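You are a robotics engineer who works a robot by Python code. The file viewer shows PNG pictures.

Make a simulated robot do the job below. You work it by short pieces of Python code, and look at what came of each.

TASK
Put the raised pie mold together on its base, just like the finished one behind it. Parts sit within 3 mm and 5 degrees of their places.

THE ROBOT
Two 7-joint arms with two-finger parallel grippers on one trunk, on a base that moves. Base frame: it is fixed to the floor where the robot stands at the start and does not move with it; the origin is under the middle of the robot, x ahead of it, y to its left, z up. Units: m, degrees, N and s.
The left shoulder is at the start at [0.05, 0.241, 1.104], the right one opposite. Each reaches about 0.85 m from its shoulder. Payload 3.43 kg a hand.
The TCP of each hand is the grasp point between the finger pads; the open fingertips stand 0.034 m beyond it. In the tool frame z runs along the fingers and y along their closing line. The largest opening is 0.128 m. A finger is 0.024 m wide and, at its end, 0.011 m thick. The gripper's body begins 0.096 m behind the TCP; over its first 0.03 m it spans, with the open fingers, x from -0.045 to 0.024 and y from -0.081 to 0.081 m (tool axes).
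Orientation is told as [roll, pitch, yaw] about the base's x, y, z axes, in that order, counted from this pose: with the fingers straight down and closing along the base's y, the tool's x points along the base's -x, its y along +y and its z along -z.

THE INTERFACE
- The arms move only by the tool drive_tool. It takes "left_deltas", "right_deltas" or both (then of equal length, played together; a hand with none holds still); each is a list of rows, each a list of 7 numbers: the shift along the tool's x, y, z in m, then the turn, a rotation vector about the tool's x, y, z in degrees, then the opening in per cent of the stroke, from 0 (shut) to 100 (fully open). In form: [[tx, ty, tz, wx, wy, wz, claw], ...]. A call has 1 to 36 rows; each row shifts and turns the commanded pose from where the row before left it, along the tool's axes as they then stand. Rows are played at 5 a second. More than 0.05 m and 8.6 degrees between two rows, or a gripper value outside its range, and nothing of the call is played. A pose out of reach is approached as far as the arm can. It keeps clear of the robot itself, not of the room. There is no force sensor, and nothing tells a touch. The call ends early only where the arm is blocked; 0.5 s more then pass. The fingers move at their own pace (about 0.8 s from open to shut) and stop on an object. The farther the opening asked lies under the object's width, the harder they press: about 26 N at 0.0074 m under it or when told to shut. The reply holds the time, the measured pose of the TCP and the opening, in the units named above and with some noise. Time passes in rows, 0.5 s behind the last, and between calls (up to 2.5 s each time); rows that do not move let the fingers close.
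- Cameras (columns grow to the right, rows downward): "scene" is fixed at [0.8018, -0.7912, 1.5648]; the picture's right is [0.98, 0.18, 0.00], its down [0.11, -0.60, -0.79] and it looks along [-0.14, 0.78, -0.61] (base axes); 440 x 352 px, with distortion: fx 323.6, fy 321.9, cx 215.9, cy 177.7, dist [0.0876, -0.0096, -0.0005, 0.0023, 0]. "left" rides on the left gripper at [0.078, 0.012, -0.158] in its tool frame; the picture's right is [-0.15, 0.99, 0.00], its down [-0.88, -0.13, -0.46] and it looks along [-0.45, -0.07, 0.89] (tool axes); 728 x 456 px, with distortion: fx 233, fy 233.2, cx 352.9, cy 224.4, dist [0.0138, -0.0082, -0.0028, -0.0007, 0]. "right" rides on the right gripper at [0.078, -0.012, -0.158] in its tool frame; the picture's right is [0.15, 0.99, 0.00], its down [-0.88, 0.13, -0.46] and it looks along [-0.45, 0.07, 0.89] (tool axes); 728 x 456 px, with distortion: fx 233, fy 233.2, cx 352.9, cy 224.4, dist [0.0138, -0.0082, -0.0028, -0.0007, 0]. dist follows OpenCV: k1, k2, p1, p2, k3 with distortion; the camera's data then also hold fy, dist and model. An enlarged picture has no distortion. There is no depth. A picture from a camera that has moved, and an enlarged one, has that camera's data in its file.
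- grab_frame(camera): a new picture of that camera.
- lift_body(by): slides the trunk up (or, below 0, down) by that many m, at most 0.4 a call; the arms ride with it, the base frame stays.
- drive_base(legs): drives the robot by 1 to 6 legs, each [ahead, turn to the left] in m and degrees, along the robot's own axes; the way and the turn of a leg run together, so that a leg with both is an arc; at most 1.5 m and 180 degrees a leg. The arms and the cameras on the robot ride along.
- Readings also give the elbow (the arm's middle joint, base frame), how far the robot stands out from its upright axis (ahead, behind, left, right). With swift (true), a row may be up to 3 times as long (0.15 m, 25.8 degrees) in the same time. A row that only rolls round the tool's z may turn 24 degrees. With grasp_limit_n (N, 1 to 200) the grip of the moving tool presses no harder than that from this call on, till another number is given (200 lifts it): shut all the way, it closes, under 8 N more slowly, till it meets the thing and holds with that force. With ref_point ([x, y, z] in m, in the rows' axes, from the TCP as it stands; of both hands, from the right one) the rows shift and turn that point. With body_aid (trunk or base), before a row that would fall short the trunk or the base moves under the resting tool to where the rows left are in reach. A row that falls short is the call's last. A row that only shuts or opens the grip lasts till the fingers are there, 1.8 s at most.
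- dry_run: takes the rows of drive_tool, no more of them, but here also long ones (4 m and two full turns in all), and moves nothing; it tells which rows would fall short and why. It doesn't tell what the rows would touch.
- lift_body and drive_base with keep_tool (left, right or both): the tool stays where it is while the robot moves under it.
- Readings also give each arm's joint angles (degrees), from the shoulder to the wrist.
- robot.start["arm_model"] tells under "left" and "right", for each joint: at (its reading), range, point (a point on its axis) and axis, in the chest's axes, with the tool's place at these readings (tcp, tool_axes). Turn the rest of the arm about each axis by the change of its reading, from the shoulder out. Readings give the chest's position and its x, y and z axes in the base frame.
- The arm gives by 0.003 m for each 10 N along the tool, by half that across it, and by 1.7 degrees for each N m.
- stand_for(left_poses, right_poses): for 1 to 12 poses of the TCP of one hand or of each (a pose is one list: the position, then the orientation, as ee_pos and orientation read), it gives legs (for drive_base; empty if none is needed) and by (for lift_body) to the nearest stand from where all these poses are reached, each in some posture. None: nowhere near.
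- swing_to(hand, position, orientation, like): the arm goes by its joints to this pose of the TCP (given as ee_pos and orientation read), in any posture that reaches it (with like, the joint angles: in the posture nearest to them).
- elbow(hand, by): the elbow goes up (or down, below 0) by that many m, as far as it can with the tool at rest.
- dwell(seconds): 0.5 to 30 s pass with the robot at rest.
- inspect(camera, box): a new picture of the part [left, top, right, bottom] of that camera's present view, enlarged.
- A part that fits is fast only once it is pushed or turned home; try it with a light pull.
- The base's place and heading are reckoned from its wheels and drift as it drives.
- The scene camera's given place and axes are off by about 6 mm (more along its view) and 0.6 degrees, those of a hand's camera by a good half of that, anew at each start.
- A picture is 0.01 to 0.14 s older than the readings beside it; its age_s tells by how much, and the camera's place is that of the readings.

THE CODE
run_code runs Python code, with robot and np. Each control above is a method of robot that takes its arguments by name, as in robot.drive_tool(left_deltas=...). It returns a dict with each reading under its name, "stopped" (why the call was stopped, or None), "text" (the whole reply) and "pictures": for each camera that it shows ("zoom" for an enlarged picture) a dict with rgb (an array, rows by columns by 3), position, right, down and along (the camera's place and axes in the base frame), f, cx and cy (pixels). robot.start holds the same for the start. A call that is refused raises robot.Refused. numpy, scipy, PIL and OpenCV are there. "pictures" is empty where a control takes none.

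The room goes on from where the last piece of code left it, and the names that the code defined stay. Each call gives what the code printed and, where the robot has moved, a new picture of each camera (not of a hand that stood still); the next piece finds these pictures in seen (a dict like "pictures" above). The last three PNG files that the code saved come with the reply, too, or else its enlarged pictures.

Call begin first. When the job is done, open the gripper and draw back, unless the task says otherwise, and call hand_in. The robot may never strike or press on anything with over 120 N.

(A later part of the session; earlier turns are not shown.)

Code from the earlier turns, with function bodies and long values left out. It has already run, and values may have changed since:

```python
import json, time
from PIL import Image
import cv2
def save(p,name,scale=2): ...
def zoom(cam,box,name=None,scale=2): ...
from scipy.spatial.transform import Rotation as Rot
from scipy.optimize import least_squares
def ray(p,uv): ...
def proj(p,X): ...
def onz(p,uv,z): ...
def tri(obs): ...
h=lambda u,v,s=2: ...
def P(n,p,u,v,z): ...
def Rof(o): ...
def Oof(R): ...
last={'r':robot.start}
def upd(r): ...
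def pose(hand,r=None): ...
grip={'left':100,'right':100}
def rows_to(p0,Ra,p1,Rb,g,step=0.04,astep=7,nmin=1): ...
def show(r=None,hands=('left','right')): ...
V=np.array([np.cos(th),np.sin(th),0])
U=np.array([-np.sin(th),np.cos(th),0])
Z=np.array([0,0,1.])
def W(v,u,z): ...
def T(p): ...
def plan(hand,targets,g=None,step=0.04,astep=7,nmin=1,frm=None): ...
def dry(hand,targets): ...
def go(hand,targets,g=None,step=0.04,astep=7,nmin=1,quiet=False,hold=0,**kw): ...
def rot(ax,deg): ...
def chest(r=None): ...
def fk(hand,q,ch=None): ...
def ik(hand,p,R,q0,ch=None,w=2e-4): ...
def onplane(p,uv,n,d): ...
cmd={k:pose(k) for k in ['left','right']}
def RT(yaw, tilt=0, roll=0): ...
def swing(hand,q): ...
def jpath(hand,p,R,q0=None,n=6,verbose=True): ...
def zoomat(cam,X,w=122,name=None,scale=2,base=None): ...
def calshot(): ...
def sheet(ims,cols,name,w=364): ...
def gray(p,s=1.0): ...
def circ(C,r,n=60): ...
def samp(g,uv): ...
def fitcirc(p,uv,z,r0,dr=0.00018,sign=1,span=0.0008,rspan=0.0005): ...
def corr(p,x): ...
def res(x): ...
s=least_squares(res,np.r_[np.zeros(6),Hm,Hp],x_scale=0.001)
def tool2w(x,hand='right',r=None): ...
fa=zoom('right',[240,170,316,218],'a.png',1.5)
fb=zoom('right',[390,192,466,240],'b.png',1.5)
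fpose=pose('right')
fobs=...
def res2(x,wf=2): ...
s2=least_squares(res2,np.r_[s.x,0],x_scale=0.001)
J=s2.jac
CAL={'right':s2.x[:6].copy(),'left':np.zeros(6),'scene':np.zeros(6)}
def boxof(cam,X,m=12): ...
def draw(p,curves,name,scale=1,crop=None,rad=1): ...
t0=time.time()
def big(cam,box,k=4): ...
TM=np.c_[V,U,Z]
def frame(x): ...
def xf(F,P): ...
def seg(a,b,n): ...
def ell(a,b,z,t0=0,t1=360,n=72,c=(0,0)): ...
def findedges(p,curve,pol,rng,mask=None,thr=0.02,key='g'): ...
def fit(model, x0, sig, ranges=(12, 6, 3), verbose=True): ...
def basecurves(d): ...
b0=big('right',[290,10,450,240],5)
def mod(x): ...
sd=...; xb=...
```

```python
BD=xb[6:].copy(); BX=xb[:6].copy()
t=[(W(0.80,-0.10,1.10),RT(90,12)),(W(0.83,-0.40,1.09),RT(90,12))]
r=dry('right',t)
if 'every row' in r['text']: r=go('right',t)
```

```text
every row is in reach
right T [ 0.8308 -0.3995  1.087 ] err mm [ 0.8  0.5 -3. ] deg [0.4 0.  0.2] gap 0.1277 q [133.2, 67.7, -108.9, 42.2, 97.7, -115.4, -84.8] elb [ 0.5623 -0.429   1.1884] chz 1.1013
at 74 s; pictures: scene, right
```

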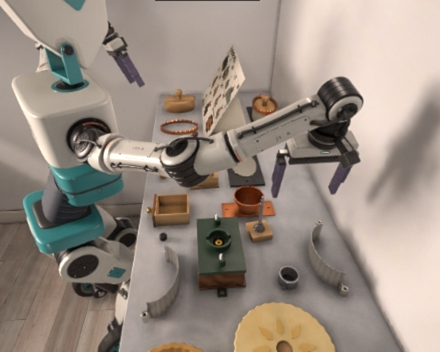

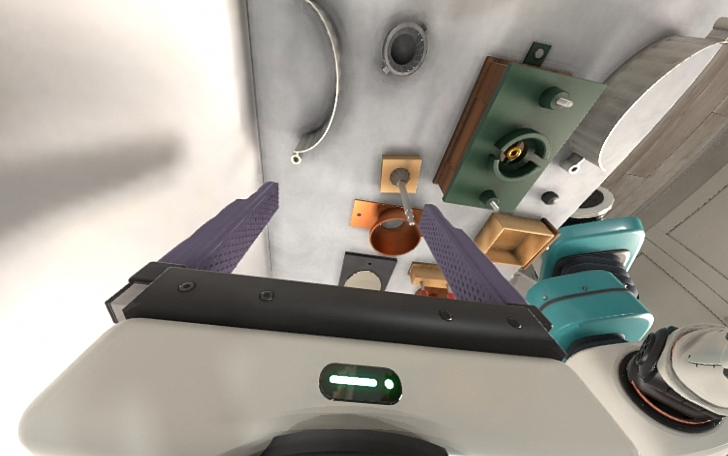

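```python
pr=corr(seen['right'],CAL['right']); zt=0.858
print('knuckle',T(onz(pr,(296,159),zt+0.048)),'mid',T(onz(pr,(338,75),zt+0.06)),'wall',T(onz(pr,(252,60),zt)),T(onz(pr,(262,170),zt)),'shaft',T(onz(pr,(400,177),zt+0.03)))
cs=T(onz(pr,(400,177),zt+0.03))
print('shaft top',T(onplane(pr,(411,222),U,cs[1])))
t=[(W(0.85,-0.47,1.03),RT(90,6))]
r=dry('right',t)
```

```text
knuckle [ 0.9139 -0.3594  0.906 ] mid [ 0.8624 -0.472   0.918 ] wall [ 0.98  -0.464  0.858] [ 0.9845 -0.3065  0.858 ] shaft [ 0.7538 -0.3466  0.888 ]
shaft top [ 0.7535 -0.3466  1.0022]
every row is in reach
at 74 s; pictures: scene
```

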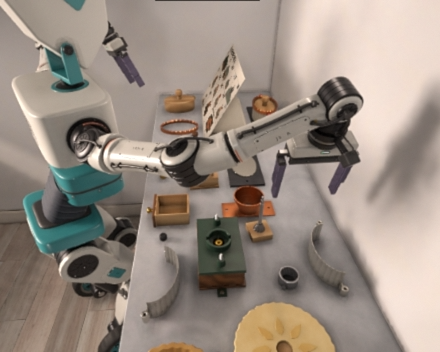

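```python
r=go('right',t,step=0.025)
upd(robot.dwell(seconds=0.5))
wB1=big('right',boxof('right',[W(0.92,-0.56,0.86),W(0.92,-0.56,0.92),W(0.92,-0.35,0.92),W(0.855,-0.46,0.92),W(0.855,-0.46,0.86)],15),5); save(wB1,'a.png',1)
```

```text
right T [ 0.8499 -0.4697  1.0282] err mm [-0.1  0.3 -1.8] deg [-0.3  -0.2  -0.12] gap 0.1277 q [125.0, 67.2, -110.3, 30.1, 91.8, -108.3, -98.9] elb [ 0.5716 -0.4199  1.176 ] chz 1.1013
at 76 s; pictures: scene, right, a.png
```

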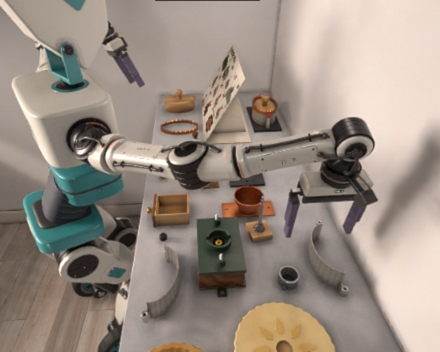

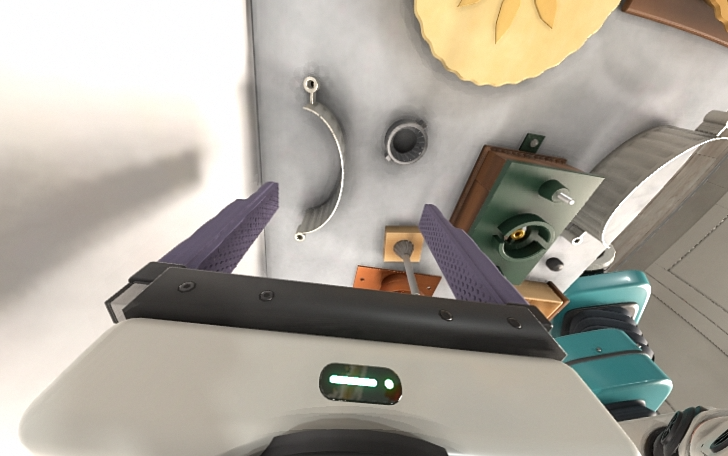

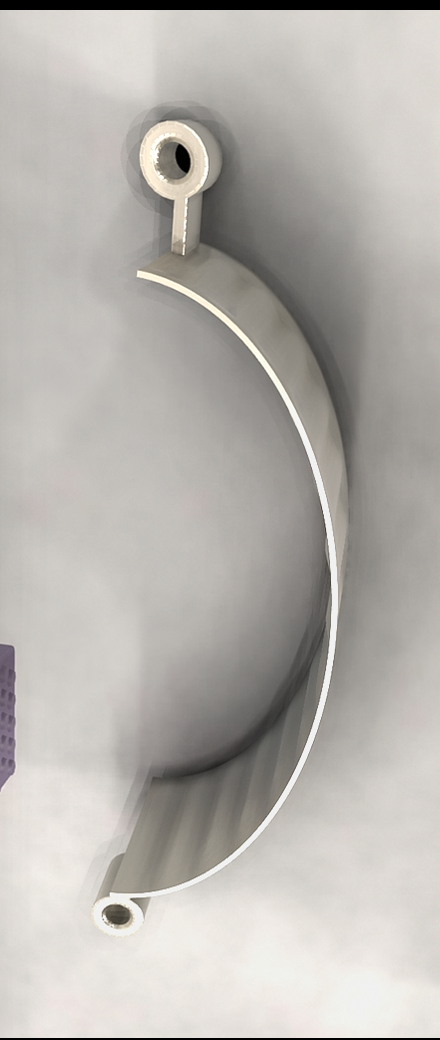

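```python
ptsB=[W(0.92,-0.565,0.86),W(0.92,-0.565,0.92),W(0.925,-0.35,0.92),W(0.925,-0.35,0.86),W(0.855,-0.46,0.92),W(0.855,-0.46,0.86)]
t1=[(W(0.86,-0.455,0.975),RT(90,12))]; t2=[(W(0.85,-0.46,1.02),RT(30,10)),(W(0.86,-0.46,1.02),RT(0,18))]
r=dry('right',t1+t2)
if 'every row' in r['text']:
    go('right',t1,step=0.025); upd(robot.dwell(seconds=0.5))
    wB2=big('right',boxof('right',ptsB,15),5); save(wB2,'a.png',1)
    go('right',[(W(0.85,-0.46,1.02),RT(90,6))]+t2,step=0.025); upd(robot.dwell(seconds=0.5))
    wB3=big('right',boxof('right',ptsB,15),5); save(wB3,'b.png',1)
```

```text
every row is in reach
right T [ 0.8603 -0.4556  0.9713] err mm [ 0.3 -0.6 -3.7] deg [-0.1  0.  -0.2] gap 0.1277 q [114.2, 69.3, -106.0, 29.5, 100.3, -102.9, -99.4] elb [ 0.5739 -0.4224  1.1489] chz 1.1013
right T [ 0.8598 -0.4593  1.0207] err mm [-0.2  0.7  0.7] deg [ 0.1   0.2  -0.37] gap 0.1277 q [124.0, 86.5, -98.9, 68.8, 79.4, -96.4, 9.1] elb [ 0.5152 -0.4879  1.1237] chz 1.1045
at 82 s; pictures: scene, right, a.png, b.png
```

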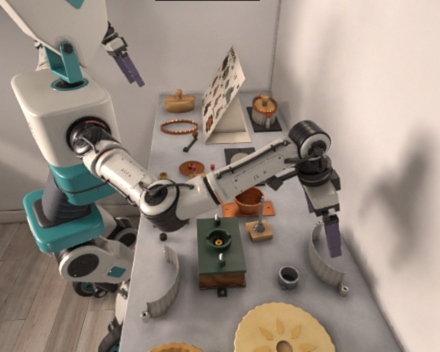

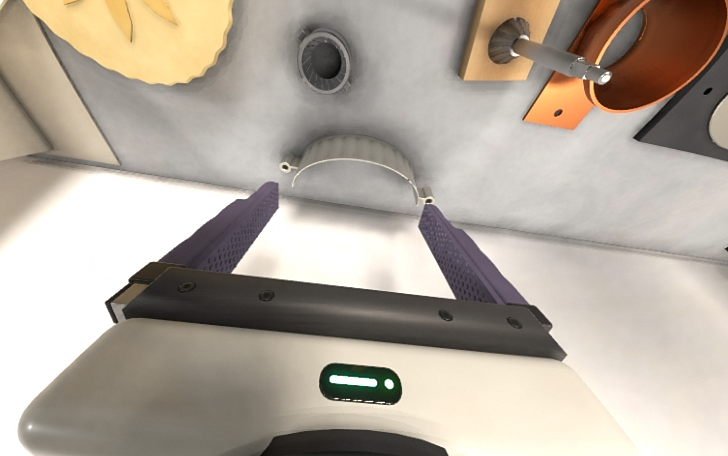

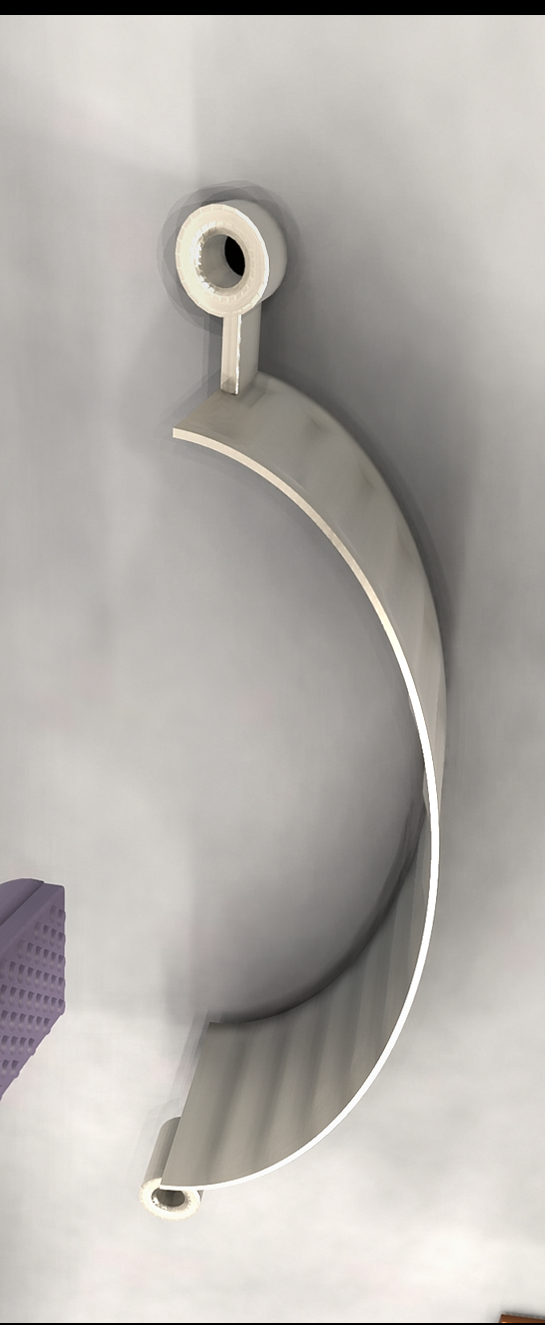

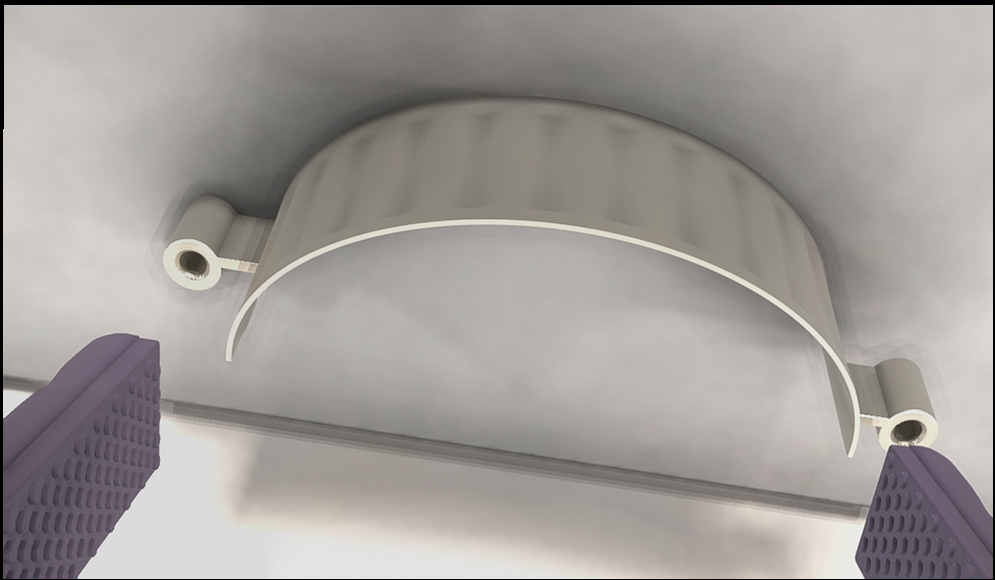

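```python
kp={'lowk':[(175,160),(222,260),(192,264)],'top-':[(138,273),(174,433),(229,360)],'top+':[(111,894),(161,1187),(849,456)],'upk':[(119,915),(171,1197),(908,430)]}
KP={}
for k,v in kp.items():
    X,rs=tri(list(zip([wB1,wB2,wB3],v)));KP[k]=X;print(k,T(X),rs*1000)
print('bot+',T(onplane(wB2,(210,1022),U,KP['top+']@U)),T(onplane(wB1,(153,777),U,KP['top+']@U)))
print(T(onz(wB2,(436,860),KP['top+'][2])))
```

```text
lowk [ 0.9096 -0.5476  0.8787] [0.9065 0.7129 0.2032]
top- [ 0.9094 -0.5289  0.9176] [1.0971 0.6674 0.4933]
top+ [ 0.9132 -0.3735  0.9177] [0.7183 0.7002 0.241 ]
upk [ 0.9142 -0.3549  0.9022] [0.6132 0.74   0.3264]
bot+ [ 0.9142 -0.3735  0.8536] [ 0.9149 -0.3735  0.8506]
[ 0.8617 -0.4652  0.9177]
at 82 s; pictures: none, as the robot has not moved
```

```python
def wallcurves(d):
    # wall bulging to -x, low knuckle at -y, high knuckle at +y
    a,b,t,H,hd,ro,z1,z2=d
    return dict(ti=ell(a,b,H,93,267,70),to=ell(a+t,b+t,H,93,267,70),kl=ell(ro,ro,z1,115,425,36,(0,-hd)),ku=ell(ro,ro,z2,-40,220,30,(0,hd)),
       bi=ell(a,b,0,93,135,16),bo=ell(a+t,b+t,0,140,220,30),ep=seg([0,a+t,0.003],[0,a+t,0.02],10),ep2=seg([0,a+t,0.05],[0,a+t,H-.002],6))
def sub(F,x): 
    return F[0]+TM@np.array(x[:3]), TM@Rot.from_euler('xyz',x[3:6],degrees=True).as_matrix()@TM.T@F[1]
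use=[(wB1,['ti','to','kl','ku','bi','ep']),(wB2,['ti','to','kl','ku','bi','ep']),(wB3,['ti','to','kl','ku','bo'])]
def mod(x):
    F=frame(x); cv_=wallcurves(x[6:14]); o=[]
    for i,(p,ks) in enumerate(use):
        Fi=sub(F,x[14+6*i:20+6*i])
        o+=[(p,xf(Fi,cv_[k]),POL.get(k,0)) for k in ks]
    return o
POL={'ti':-1,'to':1}
# check the sign of the normal: does it point outward?
c=xf(frame([0.9115,-0.4512,0.8555,0,0,-1.4]),ell(.077,.05,.062,93,267,70)); uv=proj(wB1,c); tg=np.gradient(uv,axis=0); print(np.c_[tg[:,1],-tg[:,0]][35], proj(wB1,c[35]-0.001*V)-uv[35])
x0=np.r_[0.9115,-0.4512,0.8555,0,0,-1.4, 0.0762,0.0485,0.0016,0.062,0.0962,0.0075,0.023,0.047,np.zeros(18)]
ims=[draw(p,[m[1] for m in mod(x0) if m[0] is p],None) for p,_ in use]
def hcat(ims,name):
    H=max(i.shape[0] for i in ims); Image.fromarray(np.hstack([np.pad(i,((0,H-i.shape[0]),(0,0),(0,0))) for i in ims])).save(name)
hcat([ims[0],ims[1],np.rot90(ims[2])],'a.png')
```

```text
[-12.9099  -1.6784] [4.1175 0.5662]
at 82 s; pictures: a.png
```

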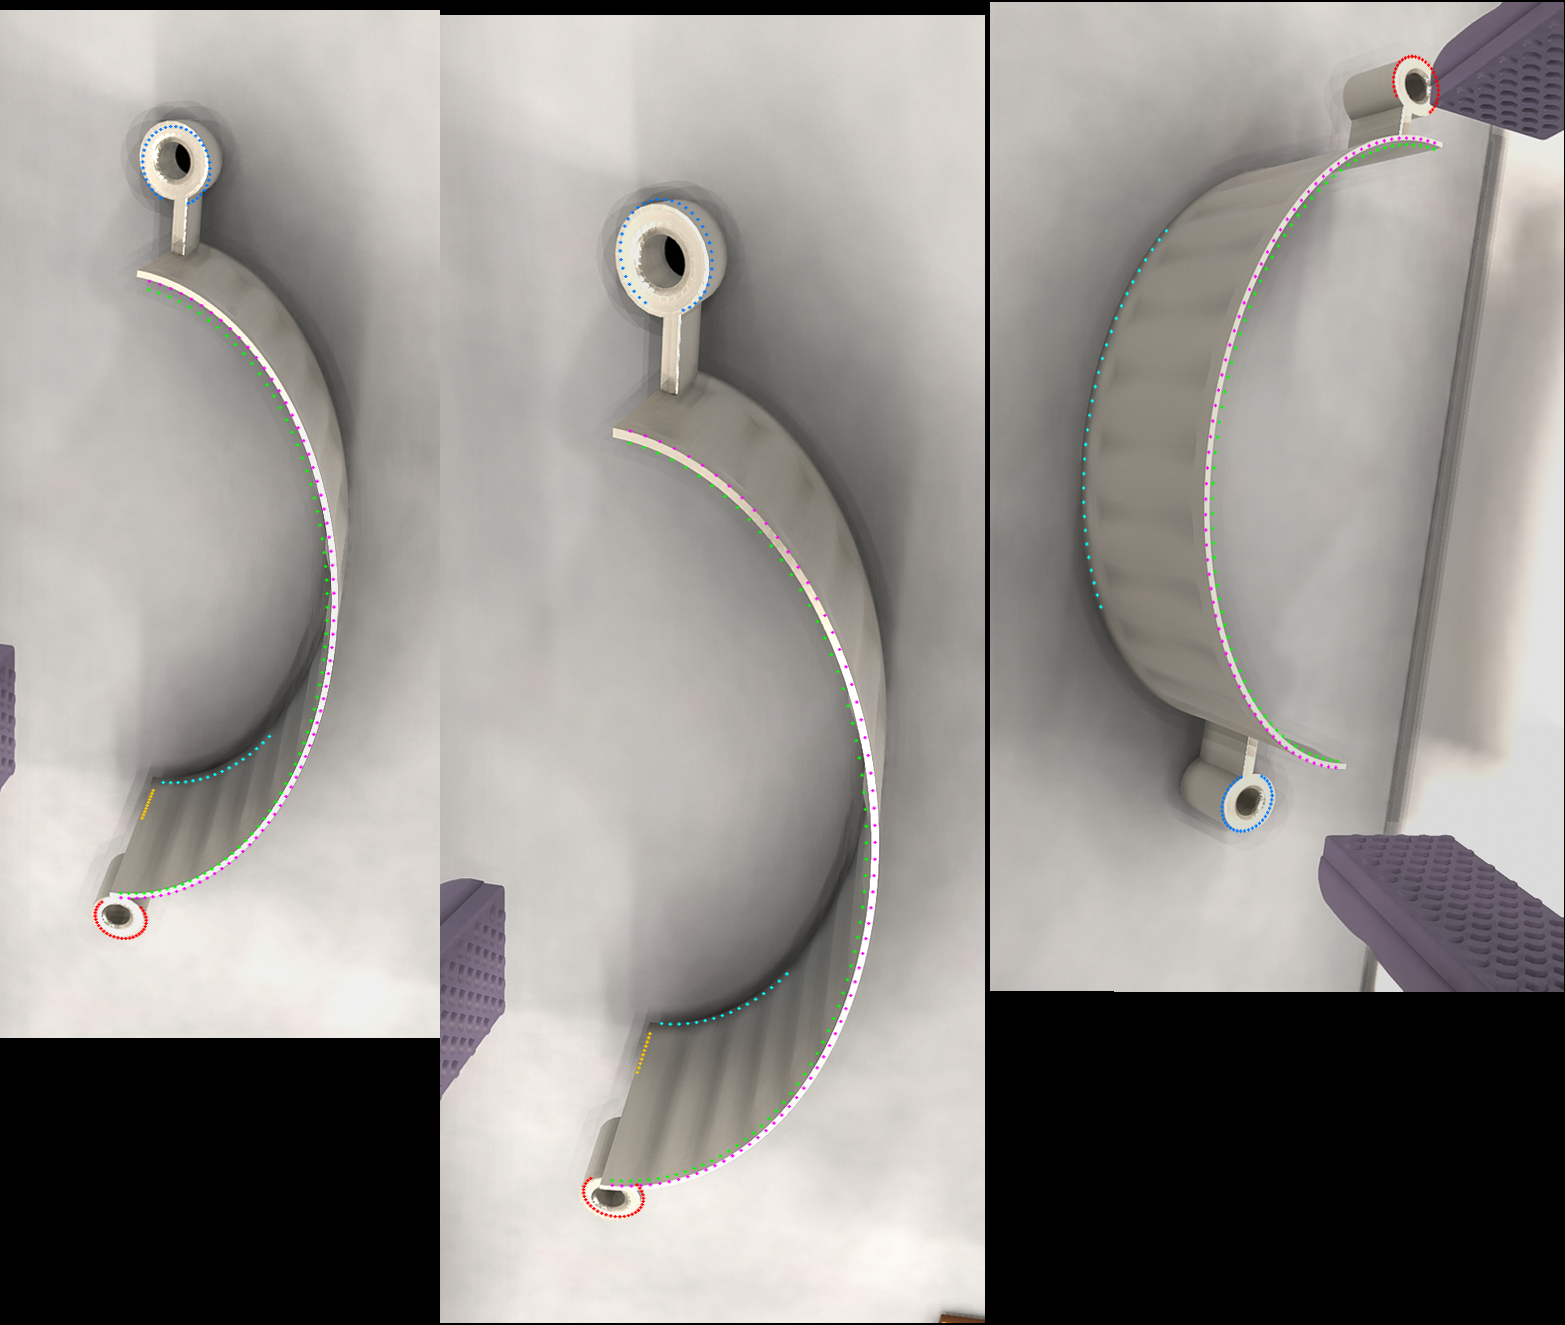

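```python
POL={'ti':-1,'to':1,'kl':1,'ku':1,'bi':-1,'bo':1,'ep':0}
x0[10]=0.0955
sig=np.r_[.003,.003,.003,.2,.2,2, .003,.003,.001,.004,0,.001,.003,.003,np.tile([.001,.001,.001,.2,.2,.2],3)]
xw,sd=fit(mod,x0,sig,(14,8,5,3,3))
print(xw[:14],'\n',sd[:14]*1000,'\n',xw[14:].reshape(3,6))
ims=[draw(p,[m[1] for m in mod(xw) if m[0] is p],None) for p,_ in use]
hcat([ims[0],ims[1],np.rot90(ims[2])],'a.png')
```

```text
med abs px [(70, 0.17), (68, 0.27), (36, 0.16), (30, 0.69), (16, 1.16), (10, 0.2), (70, 0.19), (70, 0.2), (36, 0.2), (30, 1.0), (16, 1.01), (7, 0.17), (70, 0.1), (70, 0.15), (36, 0.55), (26, 0.53), (30, 0.22)]
[ 0.9119 -0.4519  0.8577 -0.1691 -0.4117 -1.5482  0.0767  0.0494  0.0014  0.0613  0.0955  0.0076  0.0224  0.0467] 
 [  0.5772   0.572    0.6419 125.5713 124.6208 130.3012   0.0996   0.124    0.0357   0.295    0.       0.0376   0.4632   0.3062] 
 [[ 0.0003 -0.0011  0.0004  0.0335 -0.2001 -0.017 ]
 [ 0.0003  0.0005 -0.0001  0.0425 -0.2462  0.0481]
 [-0.0005  0.0005 -0.     -0.2561  0.0391 -0.0325]]
at 82 s; pictures: a.png
```

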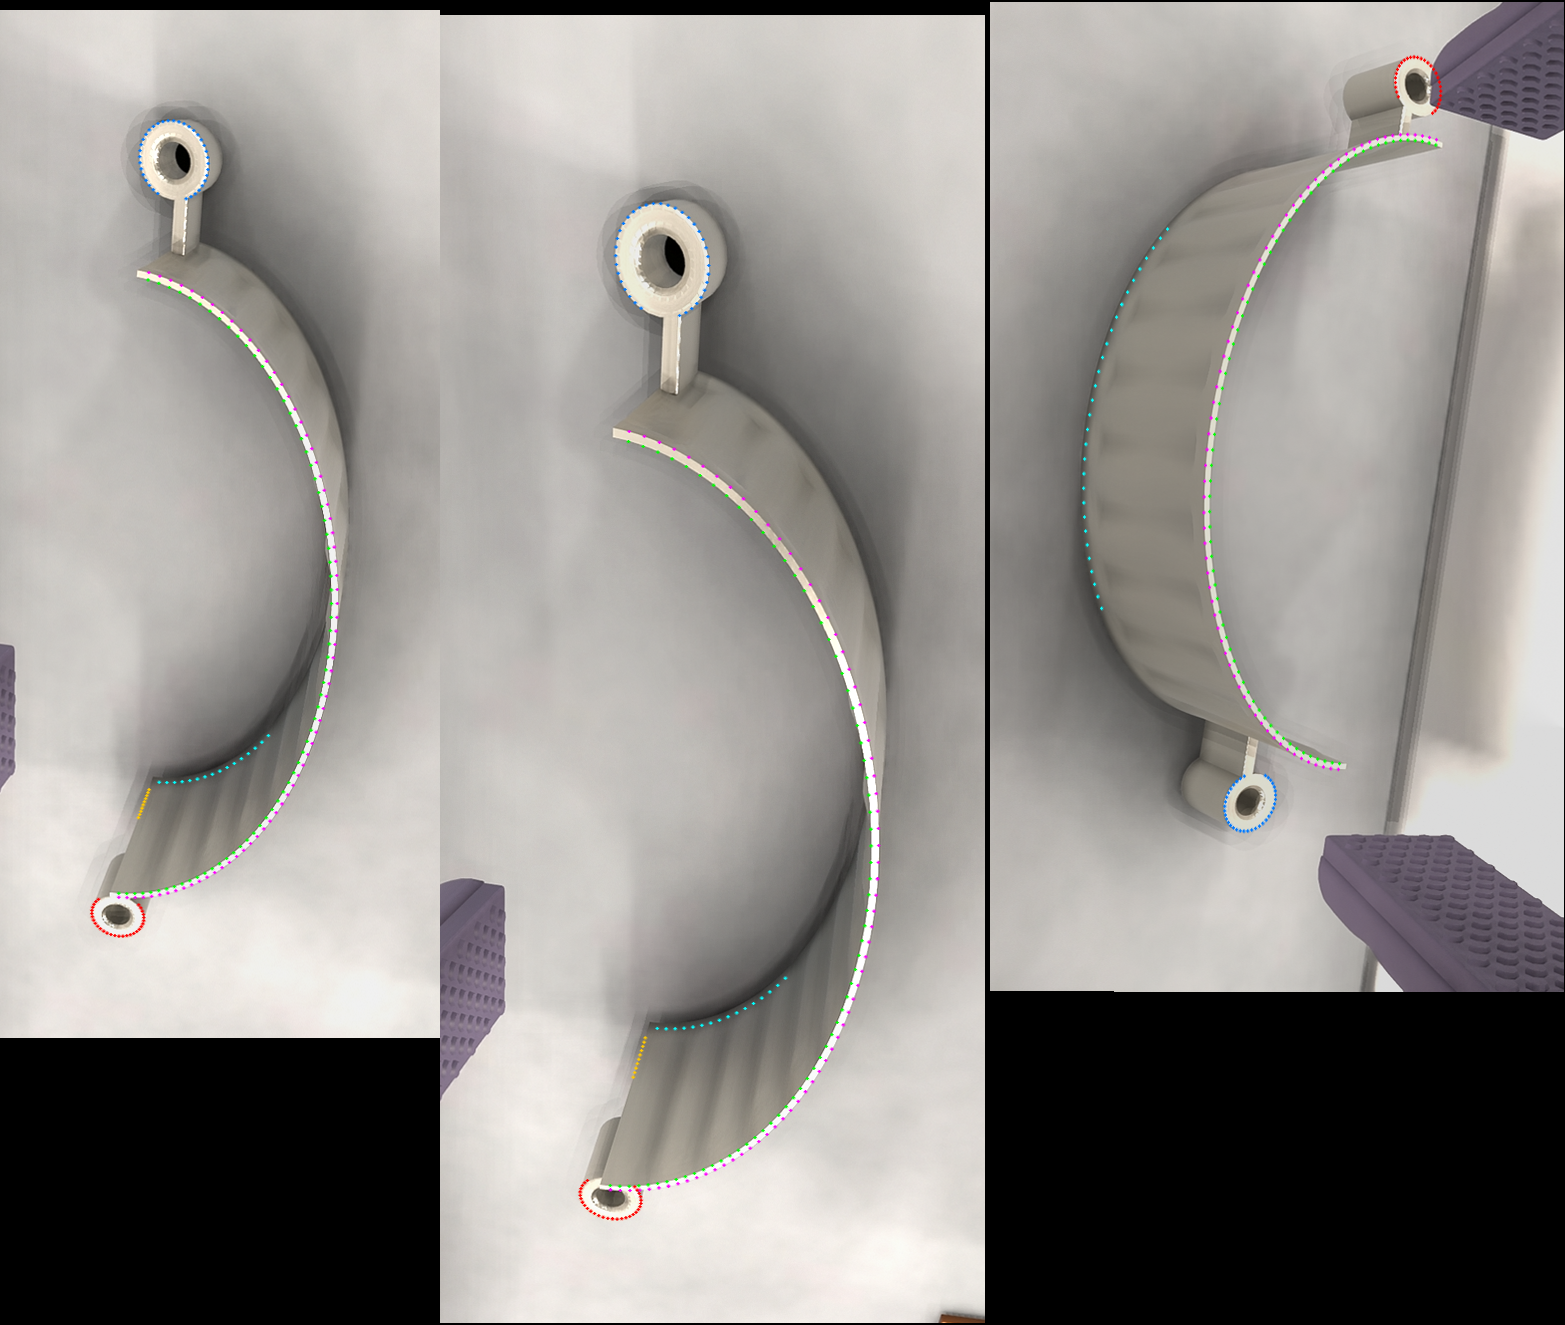

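```python
def wallcurves(d):
    a,b,t,H,hd,ro,z1,z2,fl=d
    e=lambda z,off,x=0: np.array([x,a+off-fl*(1-z/H),z])
    return dict(ti=ell(a,b,H,93,267,70),to=ell(a+t,b+t,H,93,267,70),kl=ell(ro,ro,z1,115,425,36,(0,-hd)),ku=ell(ro,ro,z2,-40,220,30,(0,hd)),
       bi=ell(a-fl,b-fl,0,93,135,16),bi0=ell(a-fl,b-fl,0,90.5,97,8),bo=ell(a+t-fl,b+t-fl,0,140,220,30),ep=seg(e(0.003,t),e(0.02,t),10))
def mod(x):
    F=frame(x); cv_=wallcurves(x[6:15]); o=[]
    for i,(p,ks) in enumerate(use):
        Fi=sub(F,x[15+6*i:21+6*i])
        o+=[(p,xf(Fi,cv_[k]),POL.get(k,0)) for k in ks]
    return o
POL['bi0']=1
use=[(wB1,['ti','to','kl','ku','bi0','ep']),(wB2,['ti','to','kl','ku','bi0','ep']),(wB3,['ti','to','kl','ku','bo'])]
x0=np.r_[xw[:14],0.002,xw[14:]*0]; x0[2]-=0.003; x0[[9,12,13]]+=0.003; x0[3:5]=0
sig=np.r_[.003,.003,.003,.2,.2,2, .003,.003,.001,.004,0,.001,.003,.003,.003,np.tile([.001,.001,.001,.2,.2,.2],3)]
xw2,sd=fit(mod,x0,sig,(10,6,4,3,3))
print(xw2[:15],'\n',sd[:15]*1000,'\n',xw2[15:].reshape(3,6))
M=mod(xw2)
hcat([draw(wB2,[m[1] for m in M if m[0] is wB2],None,3,[130,960,330,1240]),draw(wB1,[m[1] for m in M if m[0] is wB1],None,3.5,[80,730,260,960])],'a.png')
hcat([draw(wB3,[m[1] for m in M if m[0] is wB3],None,3,[150,150,380,400]),draw(wB3,[m[1] for m in M if m[0] is wB3],None,3,[740,200,960,480])],'b.png')
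```

```text
med abs px [(70, 0.21), (68, 0.23), (36, 0.16), (30, 0.44), (8, 0.99), (9, 0.67), (70, 0.23), (70, 0.18), (36, 0.17), (30, 0.54), (8, 0.61), (10, 1.13), (70, 0.09), (70, 0.18), (36, 0.35), (26, 0.46), (30, 0.49)]
[ 0.9116 -0.4518  0.8549 -0.0932 -0.0901 -1.5561  0.0767  0.0497  0.0014  0.0642  0.0955  0.0075  0.0258  0.0494  0.0018] 
 [  0.5857   0.573    0.6544 128.4178 155.2221 129.6555   0.0966   0.14     0.0358   0.3359   0.       0.0368   0.4856   0.3481   0.1822] 
 [[ 0.0003 -0.0011  0.0003  0.0627 -0.1106 -0.0103]
 [ 0.0004  0.0005 -0.0002  0.088  -0.183   0.027 ]
 [-0.0008  0.0006 -0.0001 -0.2464  0.2059 -0.0168]]
at 82 s; pictures: a.png, b.png
```

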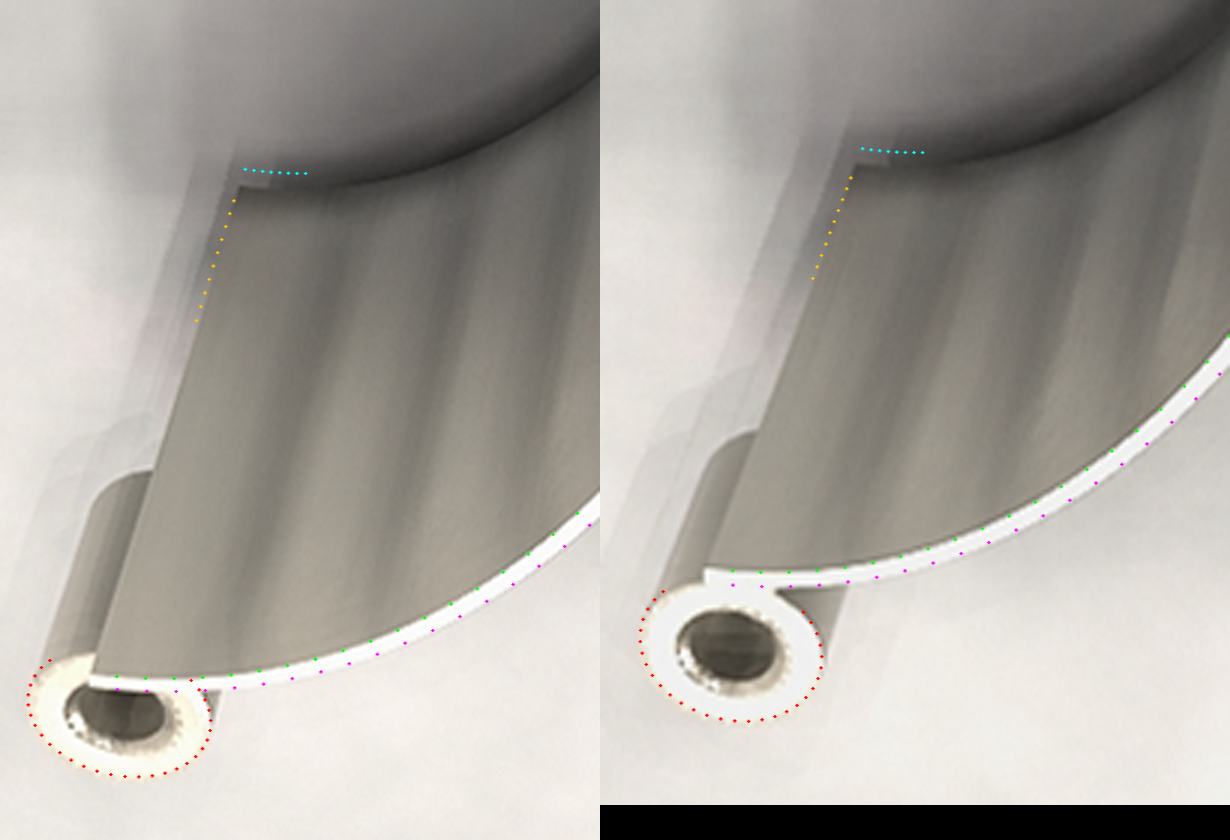

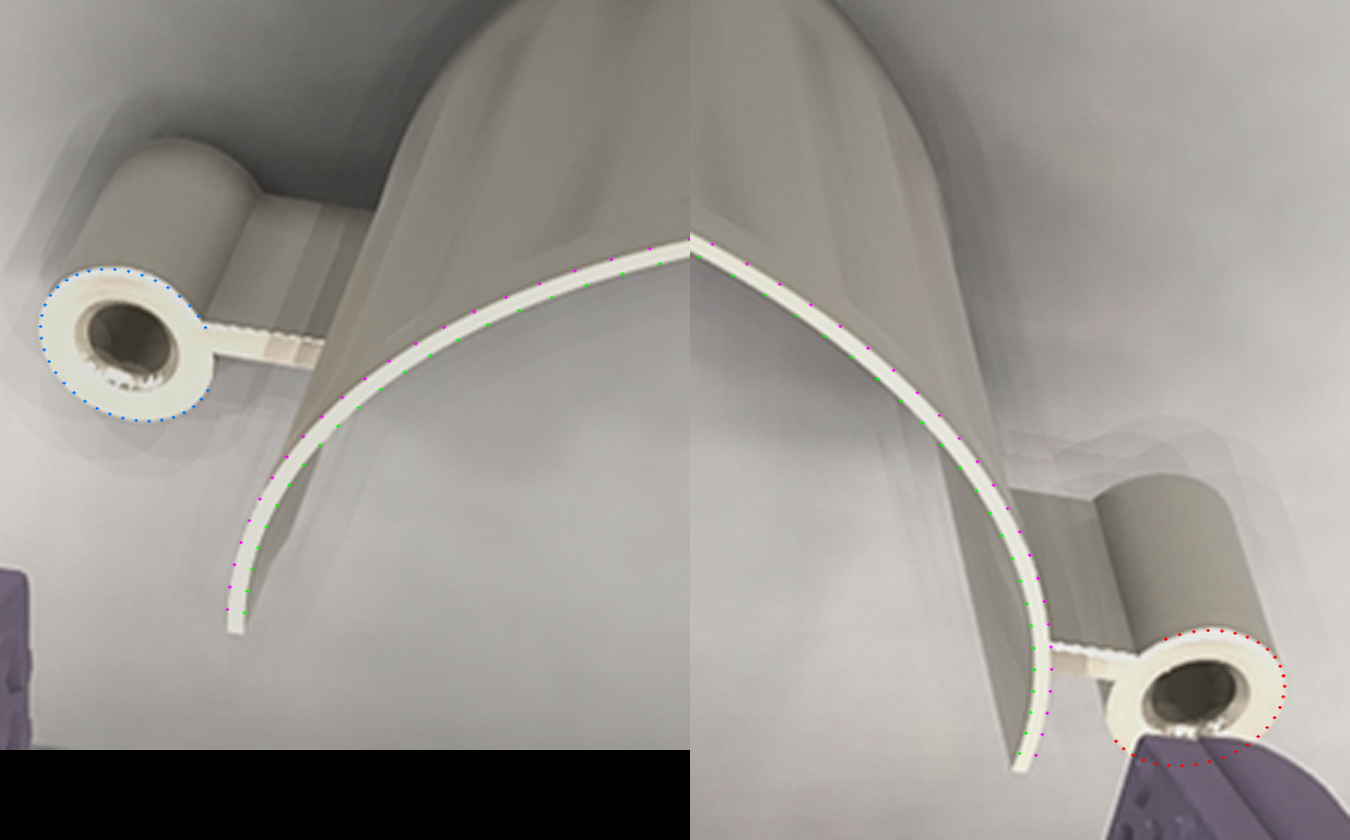

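```python
def fit(model,x0,sig,ranges=(12,6,3),verbose=True,pts=None):
    x0=np.array(x0,float);sig=np.array(sig,float);x=x0.copy();fr=sig>0
    for rng in ranges:
        M=model(x); E=[findedges(m[0],m[1],m[2],rng,m[0].get('mask')) for m in M]
        def f(y):
            xx=x0.copy();xx[fr]+=y*sig[fr]
            o=[((proj(m[0],m[1])-e)*nr).sum(1)[ok] for m,(e,nr,ok) in zip(model(xx),E)]
            o=np.concatenate(o); c=max(rng/5,0.6)
            ex=np.concatenate([(proj(p,X)-uv)*w for p,X,uv,w in pts(xx)]) if pts else []
            return np.r_[np.sign(o)*c*np.sqrt(np.log1p((o/c)**2))/1.5,ex,y]
        s_=least_squares(f,(x-x0)[fr]/sig[fr]); x=x0.copy();x[fr]+=s_.x*sig[fr]
    M=model(x); rs=[((proj(m[0],m[1])-e)*nr).sum(1)[ok] for m,(e,nr,ok) in zip(M,E)]
    sd=np.zeros(len(x)); sd[fr]=np.sqrt(np.diag(np.linalg.inv(s_.jac.T@s_.jac)))*sig[fr]
    if verbose:
        print('med abs px',[(len(r_),round(float(np.median(np.abs(r_))),2)) if len(r_) else None for r_ in rs])
        if pts: print('pts',[(proj(p,X)-uv).round(1) for p,X,uv,w in pts(x)])
    return x,sd
use=[(wB1,['ti','to','kl','ku']),(wB2,['ti','to','kl','ku']),(wB3,['ti','to','kl','ku','bo'])]
def mod2(x):
    o=mod(x); F=sub(frame(x),x[27:33]); hd,ro=x[10],x[11]
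    o.append((wB3,xf(F,ell(ro,ro,x[33],140,215,14,(0,-hd))),0))
    o.append((wB3,xf(F,ell(ro,ro,x[34],140,240,14,(0,hd))),1))
    return o
def pts(x):
    a,b,t,H,hd,ro,z1,z2,fl=x[6:15]; g=x[35]; o=[]
    Fs=[sub(frame(x),x[15+6*i:21+6*i]) for i in range(3)]
    o.append((wB1,xf(Fs[0],[-g,a-fl,0]),(152.6,776.6),1.5)); o.append((wB2,xf(Fs[1],[-g,a-fl,0]),(209.7,1021.7),1.5))
    o.append((wB1,xf(Fs[0],[-g,a,H]),(109.9,892.3),1)); o.append((wB2,xf(Fs[1],[-g,a,H]),(159.7,1184.2),1))
    o.append((wB3,xf(Fs[2],[-g,-a-t/2,H]),(228.3,360.7),1)); o.append((wB3,xf(Fs[2],[-g,a+t/2,H]),(849.7,457),1))
    return o
x0=np.r_[xw2,0.0,0.027,0.0]; x0[15:33]=0; x0[3:5]=0
xw3,sd=fit(mod2,x0,np.r_[sig,.003,.003,.001],(10,6,4,3,3),pts=pts)
print(xw3[:15],xw3[33:],'\n',sd[:15]*1000,sd[33:]*1000,'\n',xw3[15:33].reshape(3,6))
M=mod2(xw3)
draw(wB3,[m[1] for m in M if m[0] is wB3],'a.png',1.7,[130,60,960,500]);
```

```text
med abs px [(70, 0.2), (68, 0.23), (36, 0.14), (30, 0.42), (70, 0.23), (70, 0.18), (36, 0.17), (30, 0.6), (70, 0.07), (70, 0.16), (36, 0.4), (26, 0.53), (30, 0.38), (14, 0.06), (1, 0.11)]
pts [array([0.4, 0. ]), array([0.1, 0. ]), array([-0.4, -0.4]), array([-0.4, -0.1]), array([-0.3, -0.2]), array([-0.2,  0.4])]
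[ 0.9117 -0.4519  0.8566 -0.1186 -0.1854 -1.5696  0.0767  0.0496  0.0014  0.0625  0.0955  0.0075  0.0241  0.0477  0.001 ] [0.0011 0.0279 0.0005] 
 [  0.5826   0.5719   0.6312 124.8407 143.3639 125.8259   0.0939   0.1203   0.0354   0.2842   0.       0.0355   0.3915   0.2931   0.1506] [0.4613 0.7499 0.1426] 
 [[ 0.0003 -0.0011  0.0004  0.0507 -0.1791 -0.0288]
 [ 0.0004  0.0005 -0.0001  0.069  -0.2154  0.0278]
 [-0.0008  0.0006 -0.0001 -0.2433  0.2124  0.0009]]
at 82 s; pictures: a.png
```

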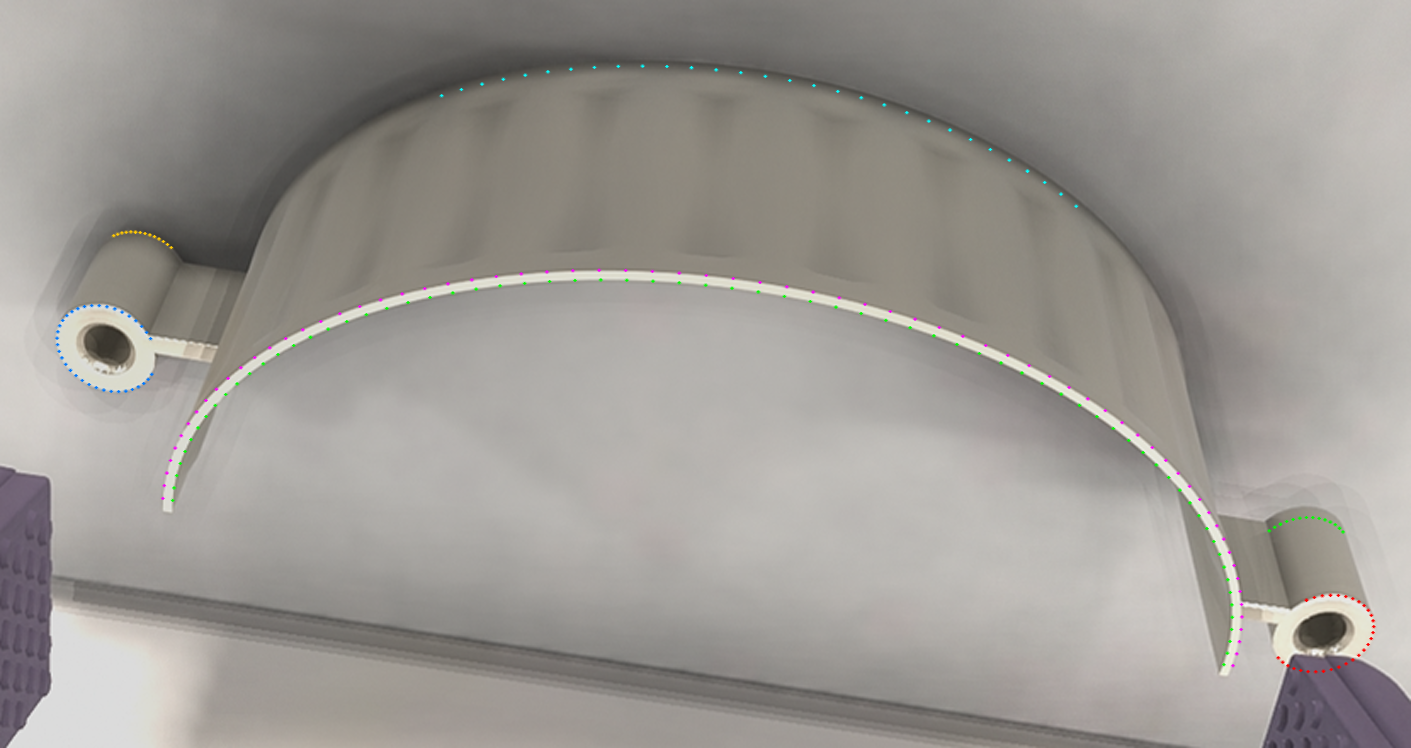

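```python
WD=xw3[6:15].copy(); WD[8]=0.0006; WD[[3,6,7]]+=0.0005
WBx=xw3[:6].copy(); WBx[2]-=0.0005; WBx[3:5]=0
FB=frame(WBx)
def settle(hand,p,R,n=3,tol=0.0004,quiet=False):
    # close the loop on the readings
    for i in range(n):
        upd(robot.dwell(seconds=0.5))
        pm,Rm=pose(hand); e=p-pm; ea=Rot.from_matrix(R@Rm.T).as_rotvec()
        if np.linalg.norm(e)<tol and np.degrees(np.linalg.norm(ea))<0.2: break
        if np.linalg.norm(e)>0.006: print('large error',T(e)); break
        go(hand,[(cmd[hand][0]+e,Rot.from_rotvec(ea).as_matrix()@cmd[hand][1])],quiet=True)
    pm,Rm=pose(hand)
    if not quiet: print('settled',T(pm),'err',(T(pm-p)*1000).round(1),np.degrees(T(Rot.from_matrix(Rm@R.T).as_rotvec())).round(2),'cmd off',(T(cmd[hand][0]-p)*1000).round(1))
Rg=RT(90+WBx[5],12)
tip=xf(FB,[-(WD[1]+WD[2]/2)+0.0002,0.002,WD[3]-0.024]); pg=tip-0.034*Rg[:,2]; print(T(pg))
t=[(W(0.85,-0.46,1.02),RT(45,10)),(W(0.855,-0.455,1.0),Rg),(pg+0.04*Z,Rg)]
r=dry('right',t+[(pg,Rg),(pg+0.06*Z,Rg)])
if 'every row' in r['text']:
    go('right',t,g=25,step=0.02); settle('right',pg+0.04*Z,Rg)
```

```text
[ 0.8615 -0.4556  0.9284]
every row is in reach
right T [ 0.8584 -0.4541  0.9672] err mm [-3.1  1.5 -1.2] deg [-0.3  -0.09 -0.05] gap 0.0318 q [109.1, 71.8, -96.6, 33.7, 95.5, -102.5, -95.9] elb [ 0.5715 -0.4336  1.1423] chz 1.1076
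settled [ 0.862  -0.4565  0.9686] err [ 0.5 -0.9  0.2] [-0.41 -0.28 -0.09] cmd off [ 0.5 -0.1 -0.9]
at 89 s; pictures: scene, right
```

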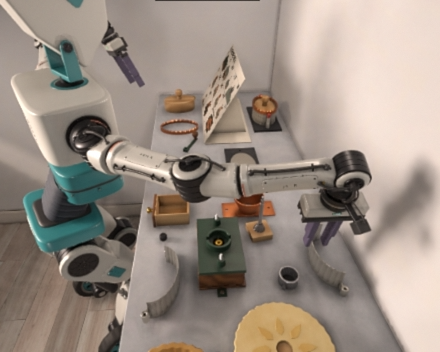

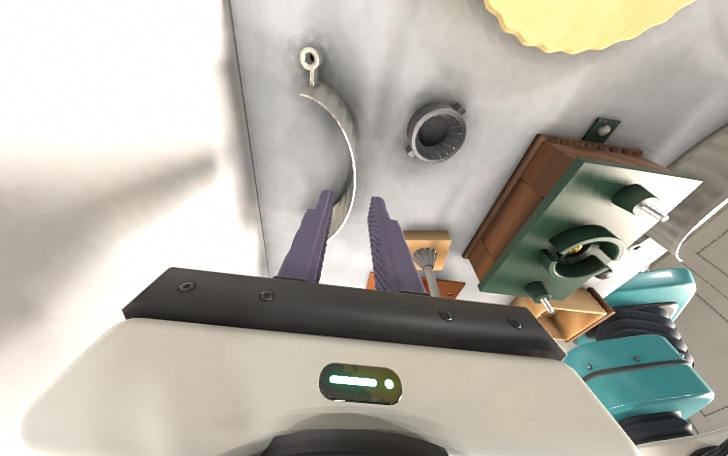

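```python
off=cmd['right'][0]-(pg+0.04*Z)
go('right',[(pg+off,cmd['right'][1])],step=0.01); settle('right',pg,Rg)
def fingermask(p,gap,extra=0.002):
    # mask out the fingers and gripper body
    P0,R0_=p['tool']; m=np.ones(p['rgb'].shape[:2],np.uint8)
    def hull(P_):
        uv=proj(p,P0+np.array(P_)@R0_.T); cv2.fillConvexPoly(m,cv2.convexHull(uv.astype(np.float32)).astype(np.int32),0)
    for sg in (-1,1):
        for (za,ta),(zb,tb) in [((0.034+extra,0.011),(0.0,0.0125)),((0.003,0.018),(-0.096,0.02))]:
            hull([[x,sg*(gap/2+y),z] for x in (-0.012-extra,0.012+extra) for z,tt in ((za,ta),(zb,tb)) for y in (-extra/2,tt+extra)])
    hull([[x,y,z] for x in (-0.045,0.026) for y in (-0.085,0.085) for z in (-0.094,-0.126)])
    return m
def wallpts(F,d=None):
    d=WD if d is None else d
    return xf(F,[[s1*0.008,s2*0.104,z] for s1 in (-1,1) for s2 in (-1,1) for z in (0,0.05)]+[[-0.052,0,0],[-0.052,0,0.064],[0,0.078,0.064]])
def shot(X,k=5,m=10,cam='right'):
    b=boxof(cam,X,m)
    if cam!='scene': b[3]=min(b[3],300)
    p=big(cam,b,k)
    if cam!='scene': p['mask']=fingermask(p,last['r'][cam+'_finger_gap'])
    return p
def intool(p,F): 
    P0,R0_=p['tool']; return R0_.T@(F[0]-P0),R0_.T@F[1]
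def fromtool(tp,Ft): return tp[0]+tp[1]@Ft[0],tp[1]@Ft[1]
def Xof(F): return np.r_[T(F[0]),Rot.from_matrix(TM.T@F[1]).as_euler('xyz',degrees=True)]
def fitwall(p,F,ks=('ti','to','kl','ku'),sg=(.002,.002,.002,.5,.5,1),ranges=(14,8,5,3),name=None,scale=1):
    cv_=wallcurves(WD)
    md=lambda x:[(p,xf(sub(F,x),cv_[k]),POL.get(k,0)) for k in ks]
    x,sd=fit(md,np.zeros(6),sg,ranges); Fn=sub(F,x)
    print('wall',Xof(Fn),'sd',(sd*[1000,1000,1000,1,1,1]).round(2))
    if name:
        q=dict(p)
        if 'mask' in p: q['rgb']=(p['rgb']*(0.75+0.25*p['mask'][...,None])).astype(np.uint8)
        draw(q,[xf(Fn,cv_[k]) for k in cv_],name,scale)
    return Fn
g1=shot(wallpts(FB)); F1=fitwall(g1,FB,name='a.png')
Ft=intool(g1,F1); print('wall mid in tool',xf(Ft,[-(WD[1]+WD[2]/2),0,WD[3]]),Ft[1])
```

```text
right T [ 0.8612 -0.4554  0.9276] err mm [-0.8  0.3  0.1] deg [-0.3  -0.09 -0.34] gap 0.0318 q [101.7, 73.4, -95.4, 35.6, 98.9, -97.3, -96.1] elb [ 0.5686 -0.4376  1.1286] chz 1.1076
settled [ 0.8613 -0.4558  0.9275] err [-0.2 -0.2 -0.9] [-0.3  -0.09 -0.05] cmd off [-0.3  0.6 -0.1]
med abs px [(56, 0.15), (52, 0.09), (36, 0.15), None]
wall [ 0.9112 -0.4514  0.857  -0.1374 -0.3747 -1.5827] sd [0.26 0.09 0.37 0.08 0.22 0.14]
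wall mid in tool [-0.0042  0.001   0.0088] [[-0.0016 -0.9787 -0.2051]
 [-1.      0.0006  0.0048]
 [-0.0046  0.2051 -0.9787]]
at 94 s; pictures: scene, right, a.png
```

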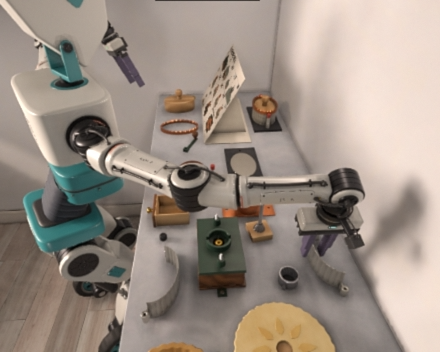

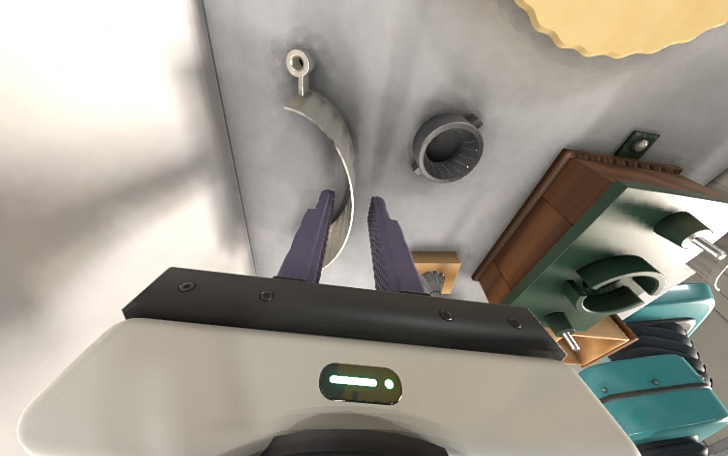

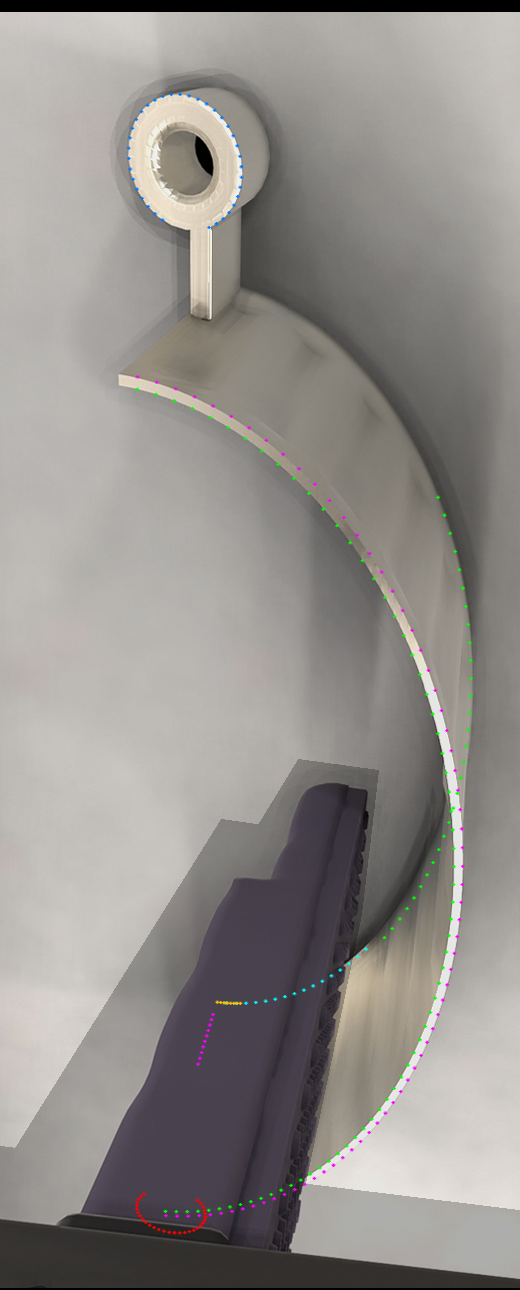

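```python
def nudge(hand,d=(0,0,0),a=(0,0,0),about=None,**kw):
    p,R=cmd[hand]; Rd=Rot.from_rotvec(TM@np.radians(a)).as_matrix()
    if about is not None:
        pm=pose(hand)[0]; p=p+(Rd@(pm-about)+about-pm)
    return go(hand,[(p+TM@np.array(d,float),Rd@R)],**kw)
def setgrip(hand,g,n=2,**kw):
    grip[hand]=g
    r=upd(robot.drive_tool(**{hand+'_deltas':[[0,0,0,0,0,0,g]]*n},**kw)); print('gap',r[hand+'_finger_gap'],T(r[hand+'_ee_pos']),r['stopped']); return r
nudge('right',(-0.0008,0,0))
setgrip('right',8); setgrip('right',0,4)
g2=shot(wallpts(FB)); F2=fitwall(g2,F1,name='a.png')
Ft=intool(g2,F2); print('wall mid in tool',xf(Ft,[-(WD[1]+WD[2]/2),0,WD[3]]),Ft[1])
```

```text
right T [ 0.8607 -0.4551  0.9274] err mm [ 0.3 -0.2 -0.9] deg [-0.1  -0.09  0.07] gap 0.0318 q [101.8, 74.0, -95.2, 36.7, 98.7, -97.4, -95.5] elb [ 0.5665 -0.4411  1.1261] chz 1.1076
gap 0.0108 [ 0.8608 -0.4551  0.9275] None
gap 0.0037 [ 0.8608 -0.4551  0.9276] None
med abs px [None, (18, 0.97), (7, 2.84), (1, 0.34)]
wall [ 0.9109 -0.4517  0.8566  0.2142 -0.5664 -0.4321] sd [0.5  0.54 1.26 0.3  0.4  0.28]
wall mid in tool [-0.0017  0.0009  0.009 ] [[-0.022  -0.9798 -0.1989]
 [-0.9998  0.0208  0.0081]
 [-0.0038  0.199  -0.98  ]]
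at 96 s; pictures: scene, right, a.png
```

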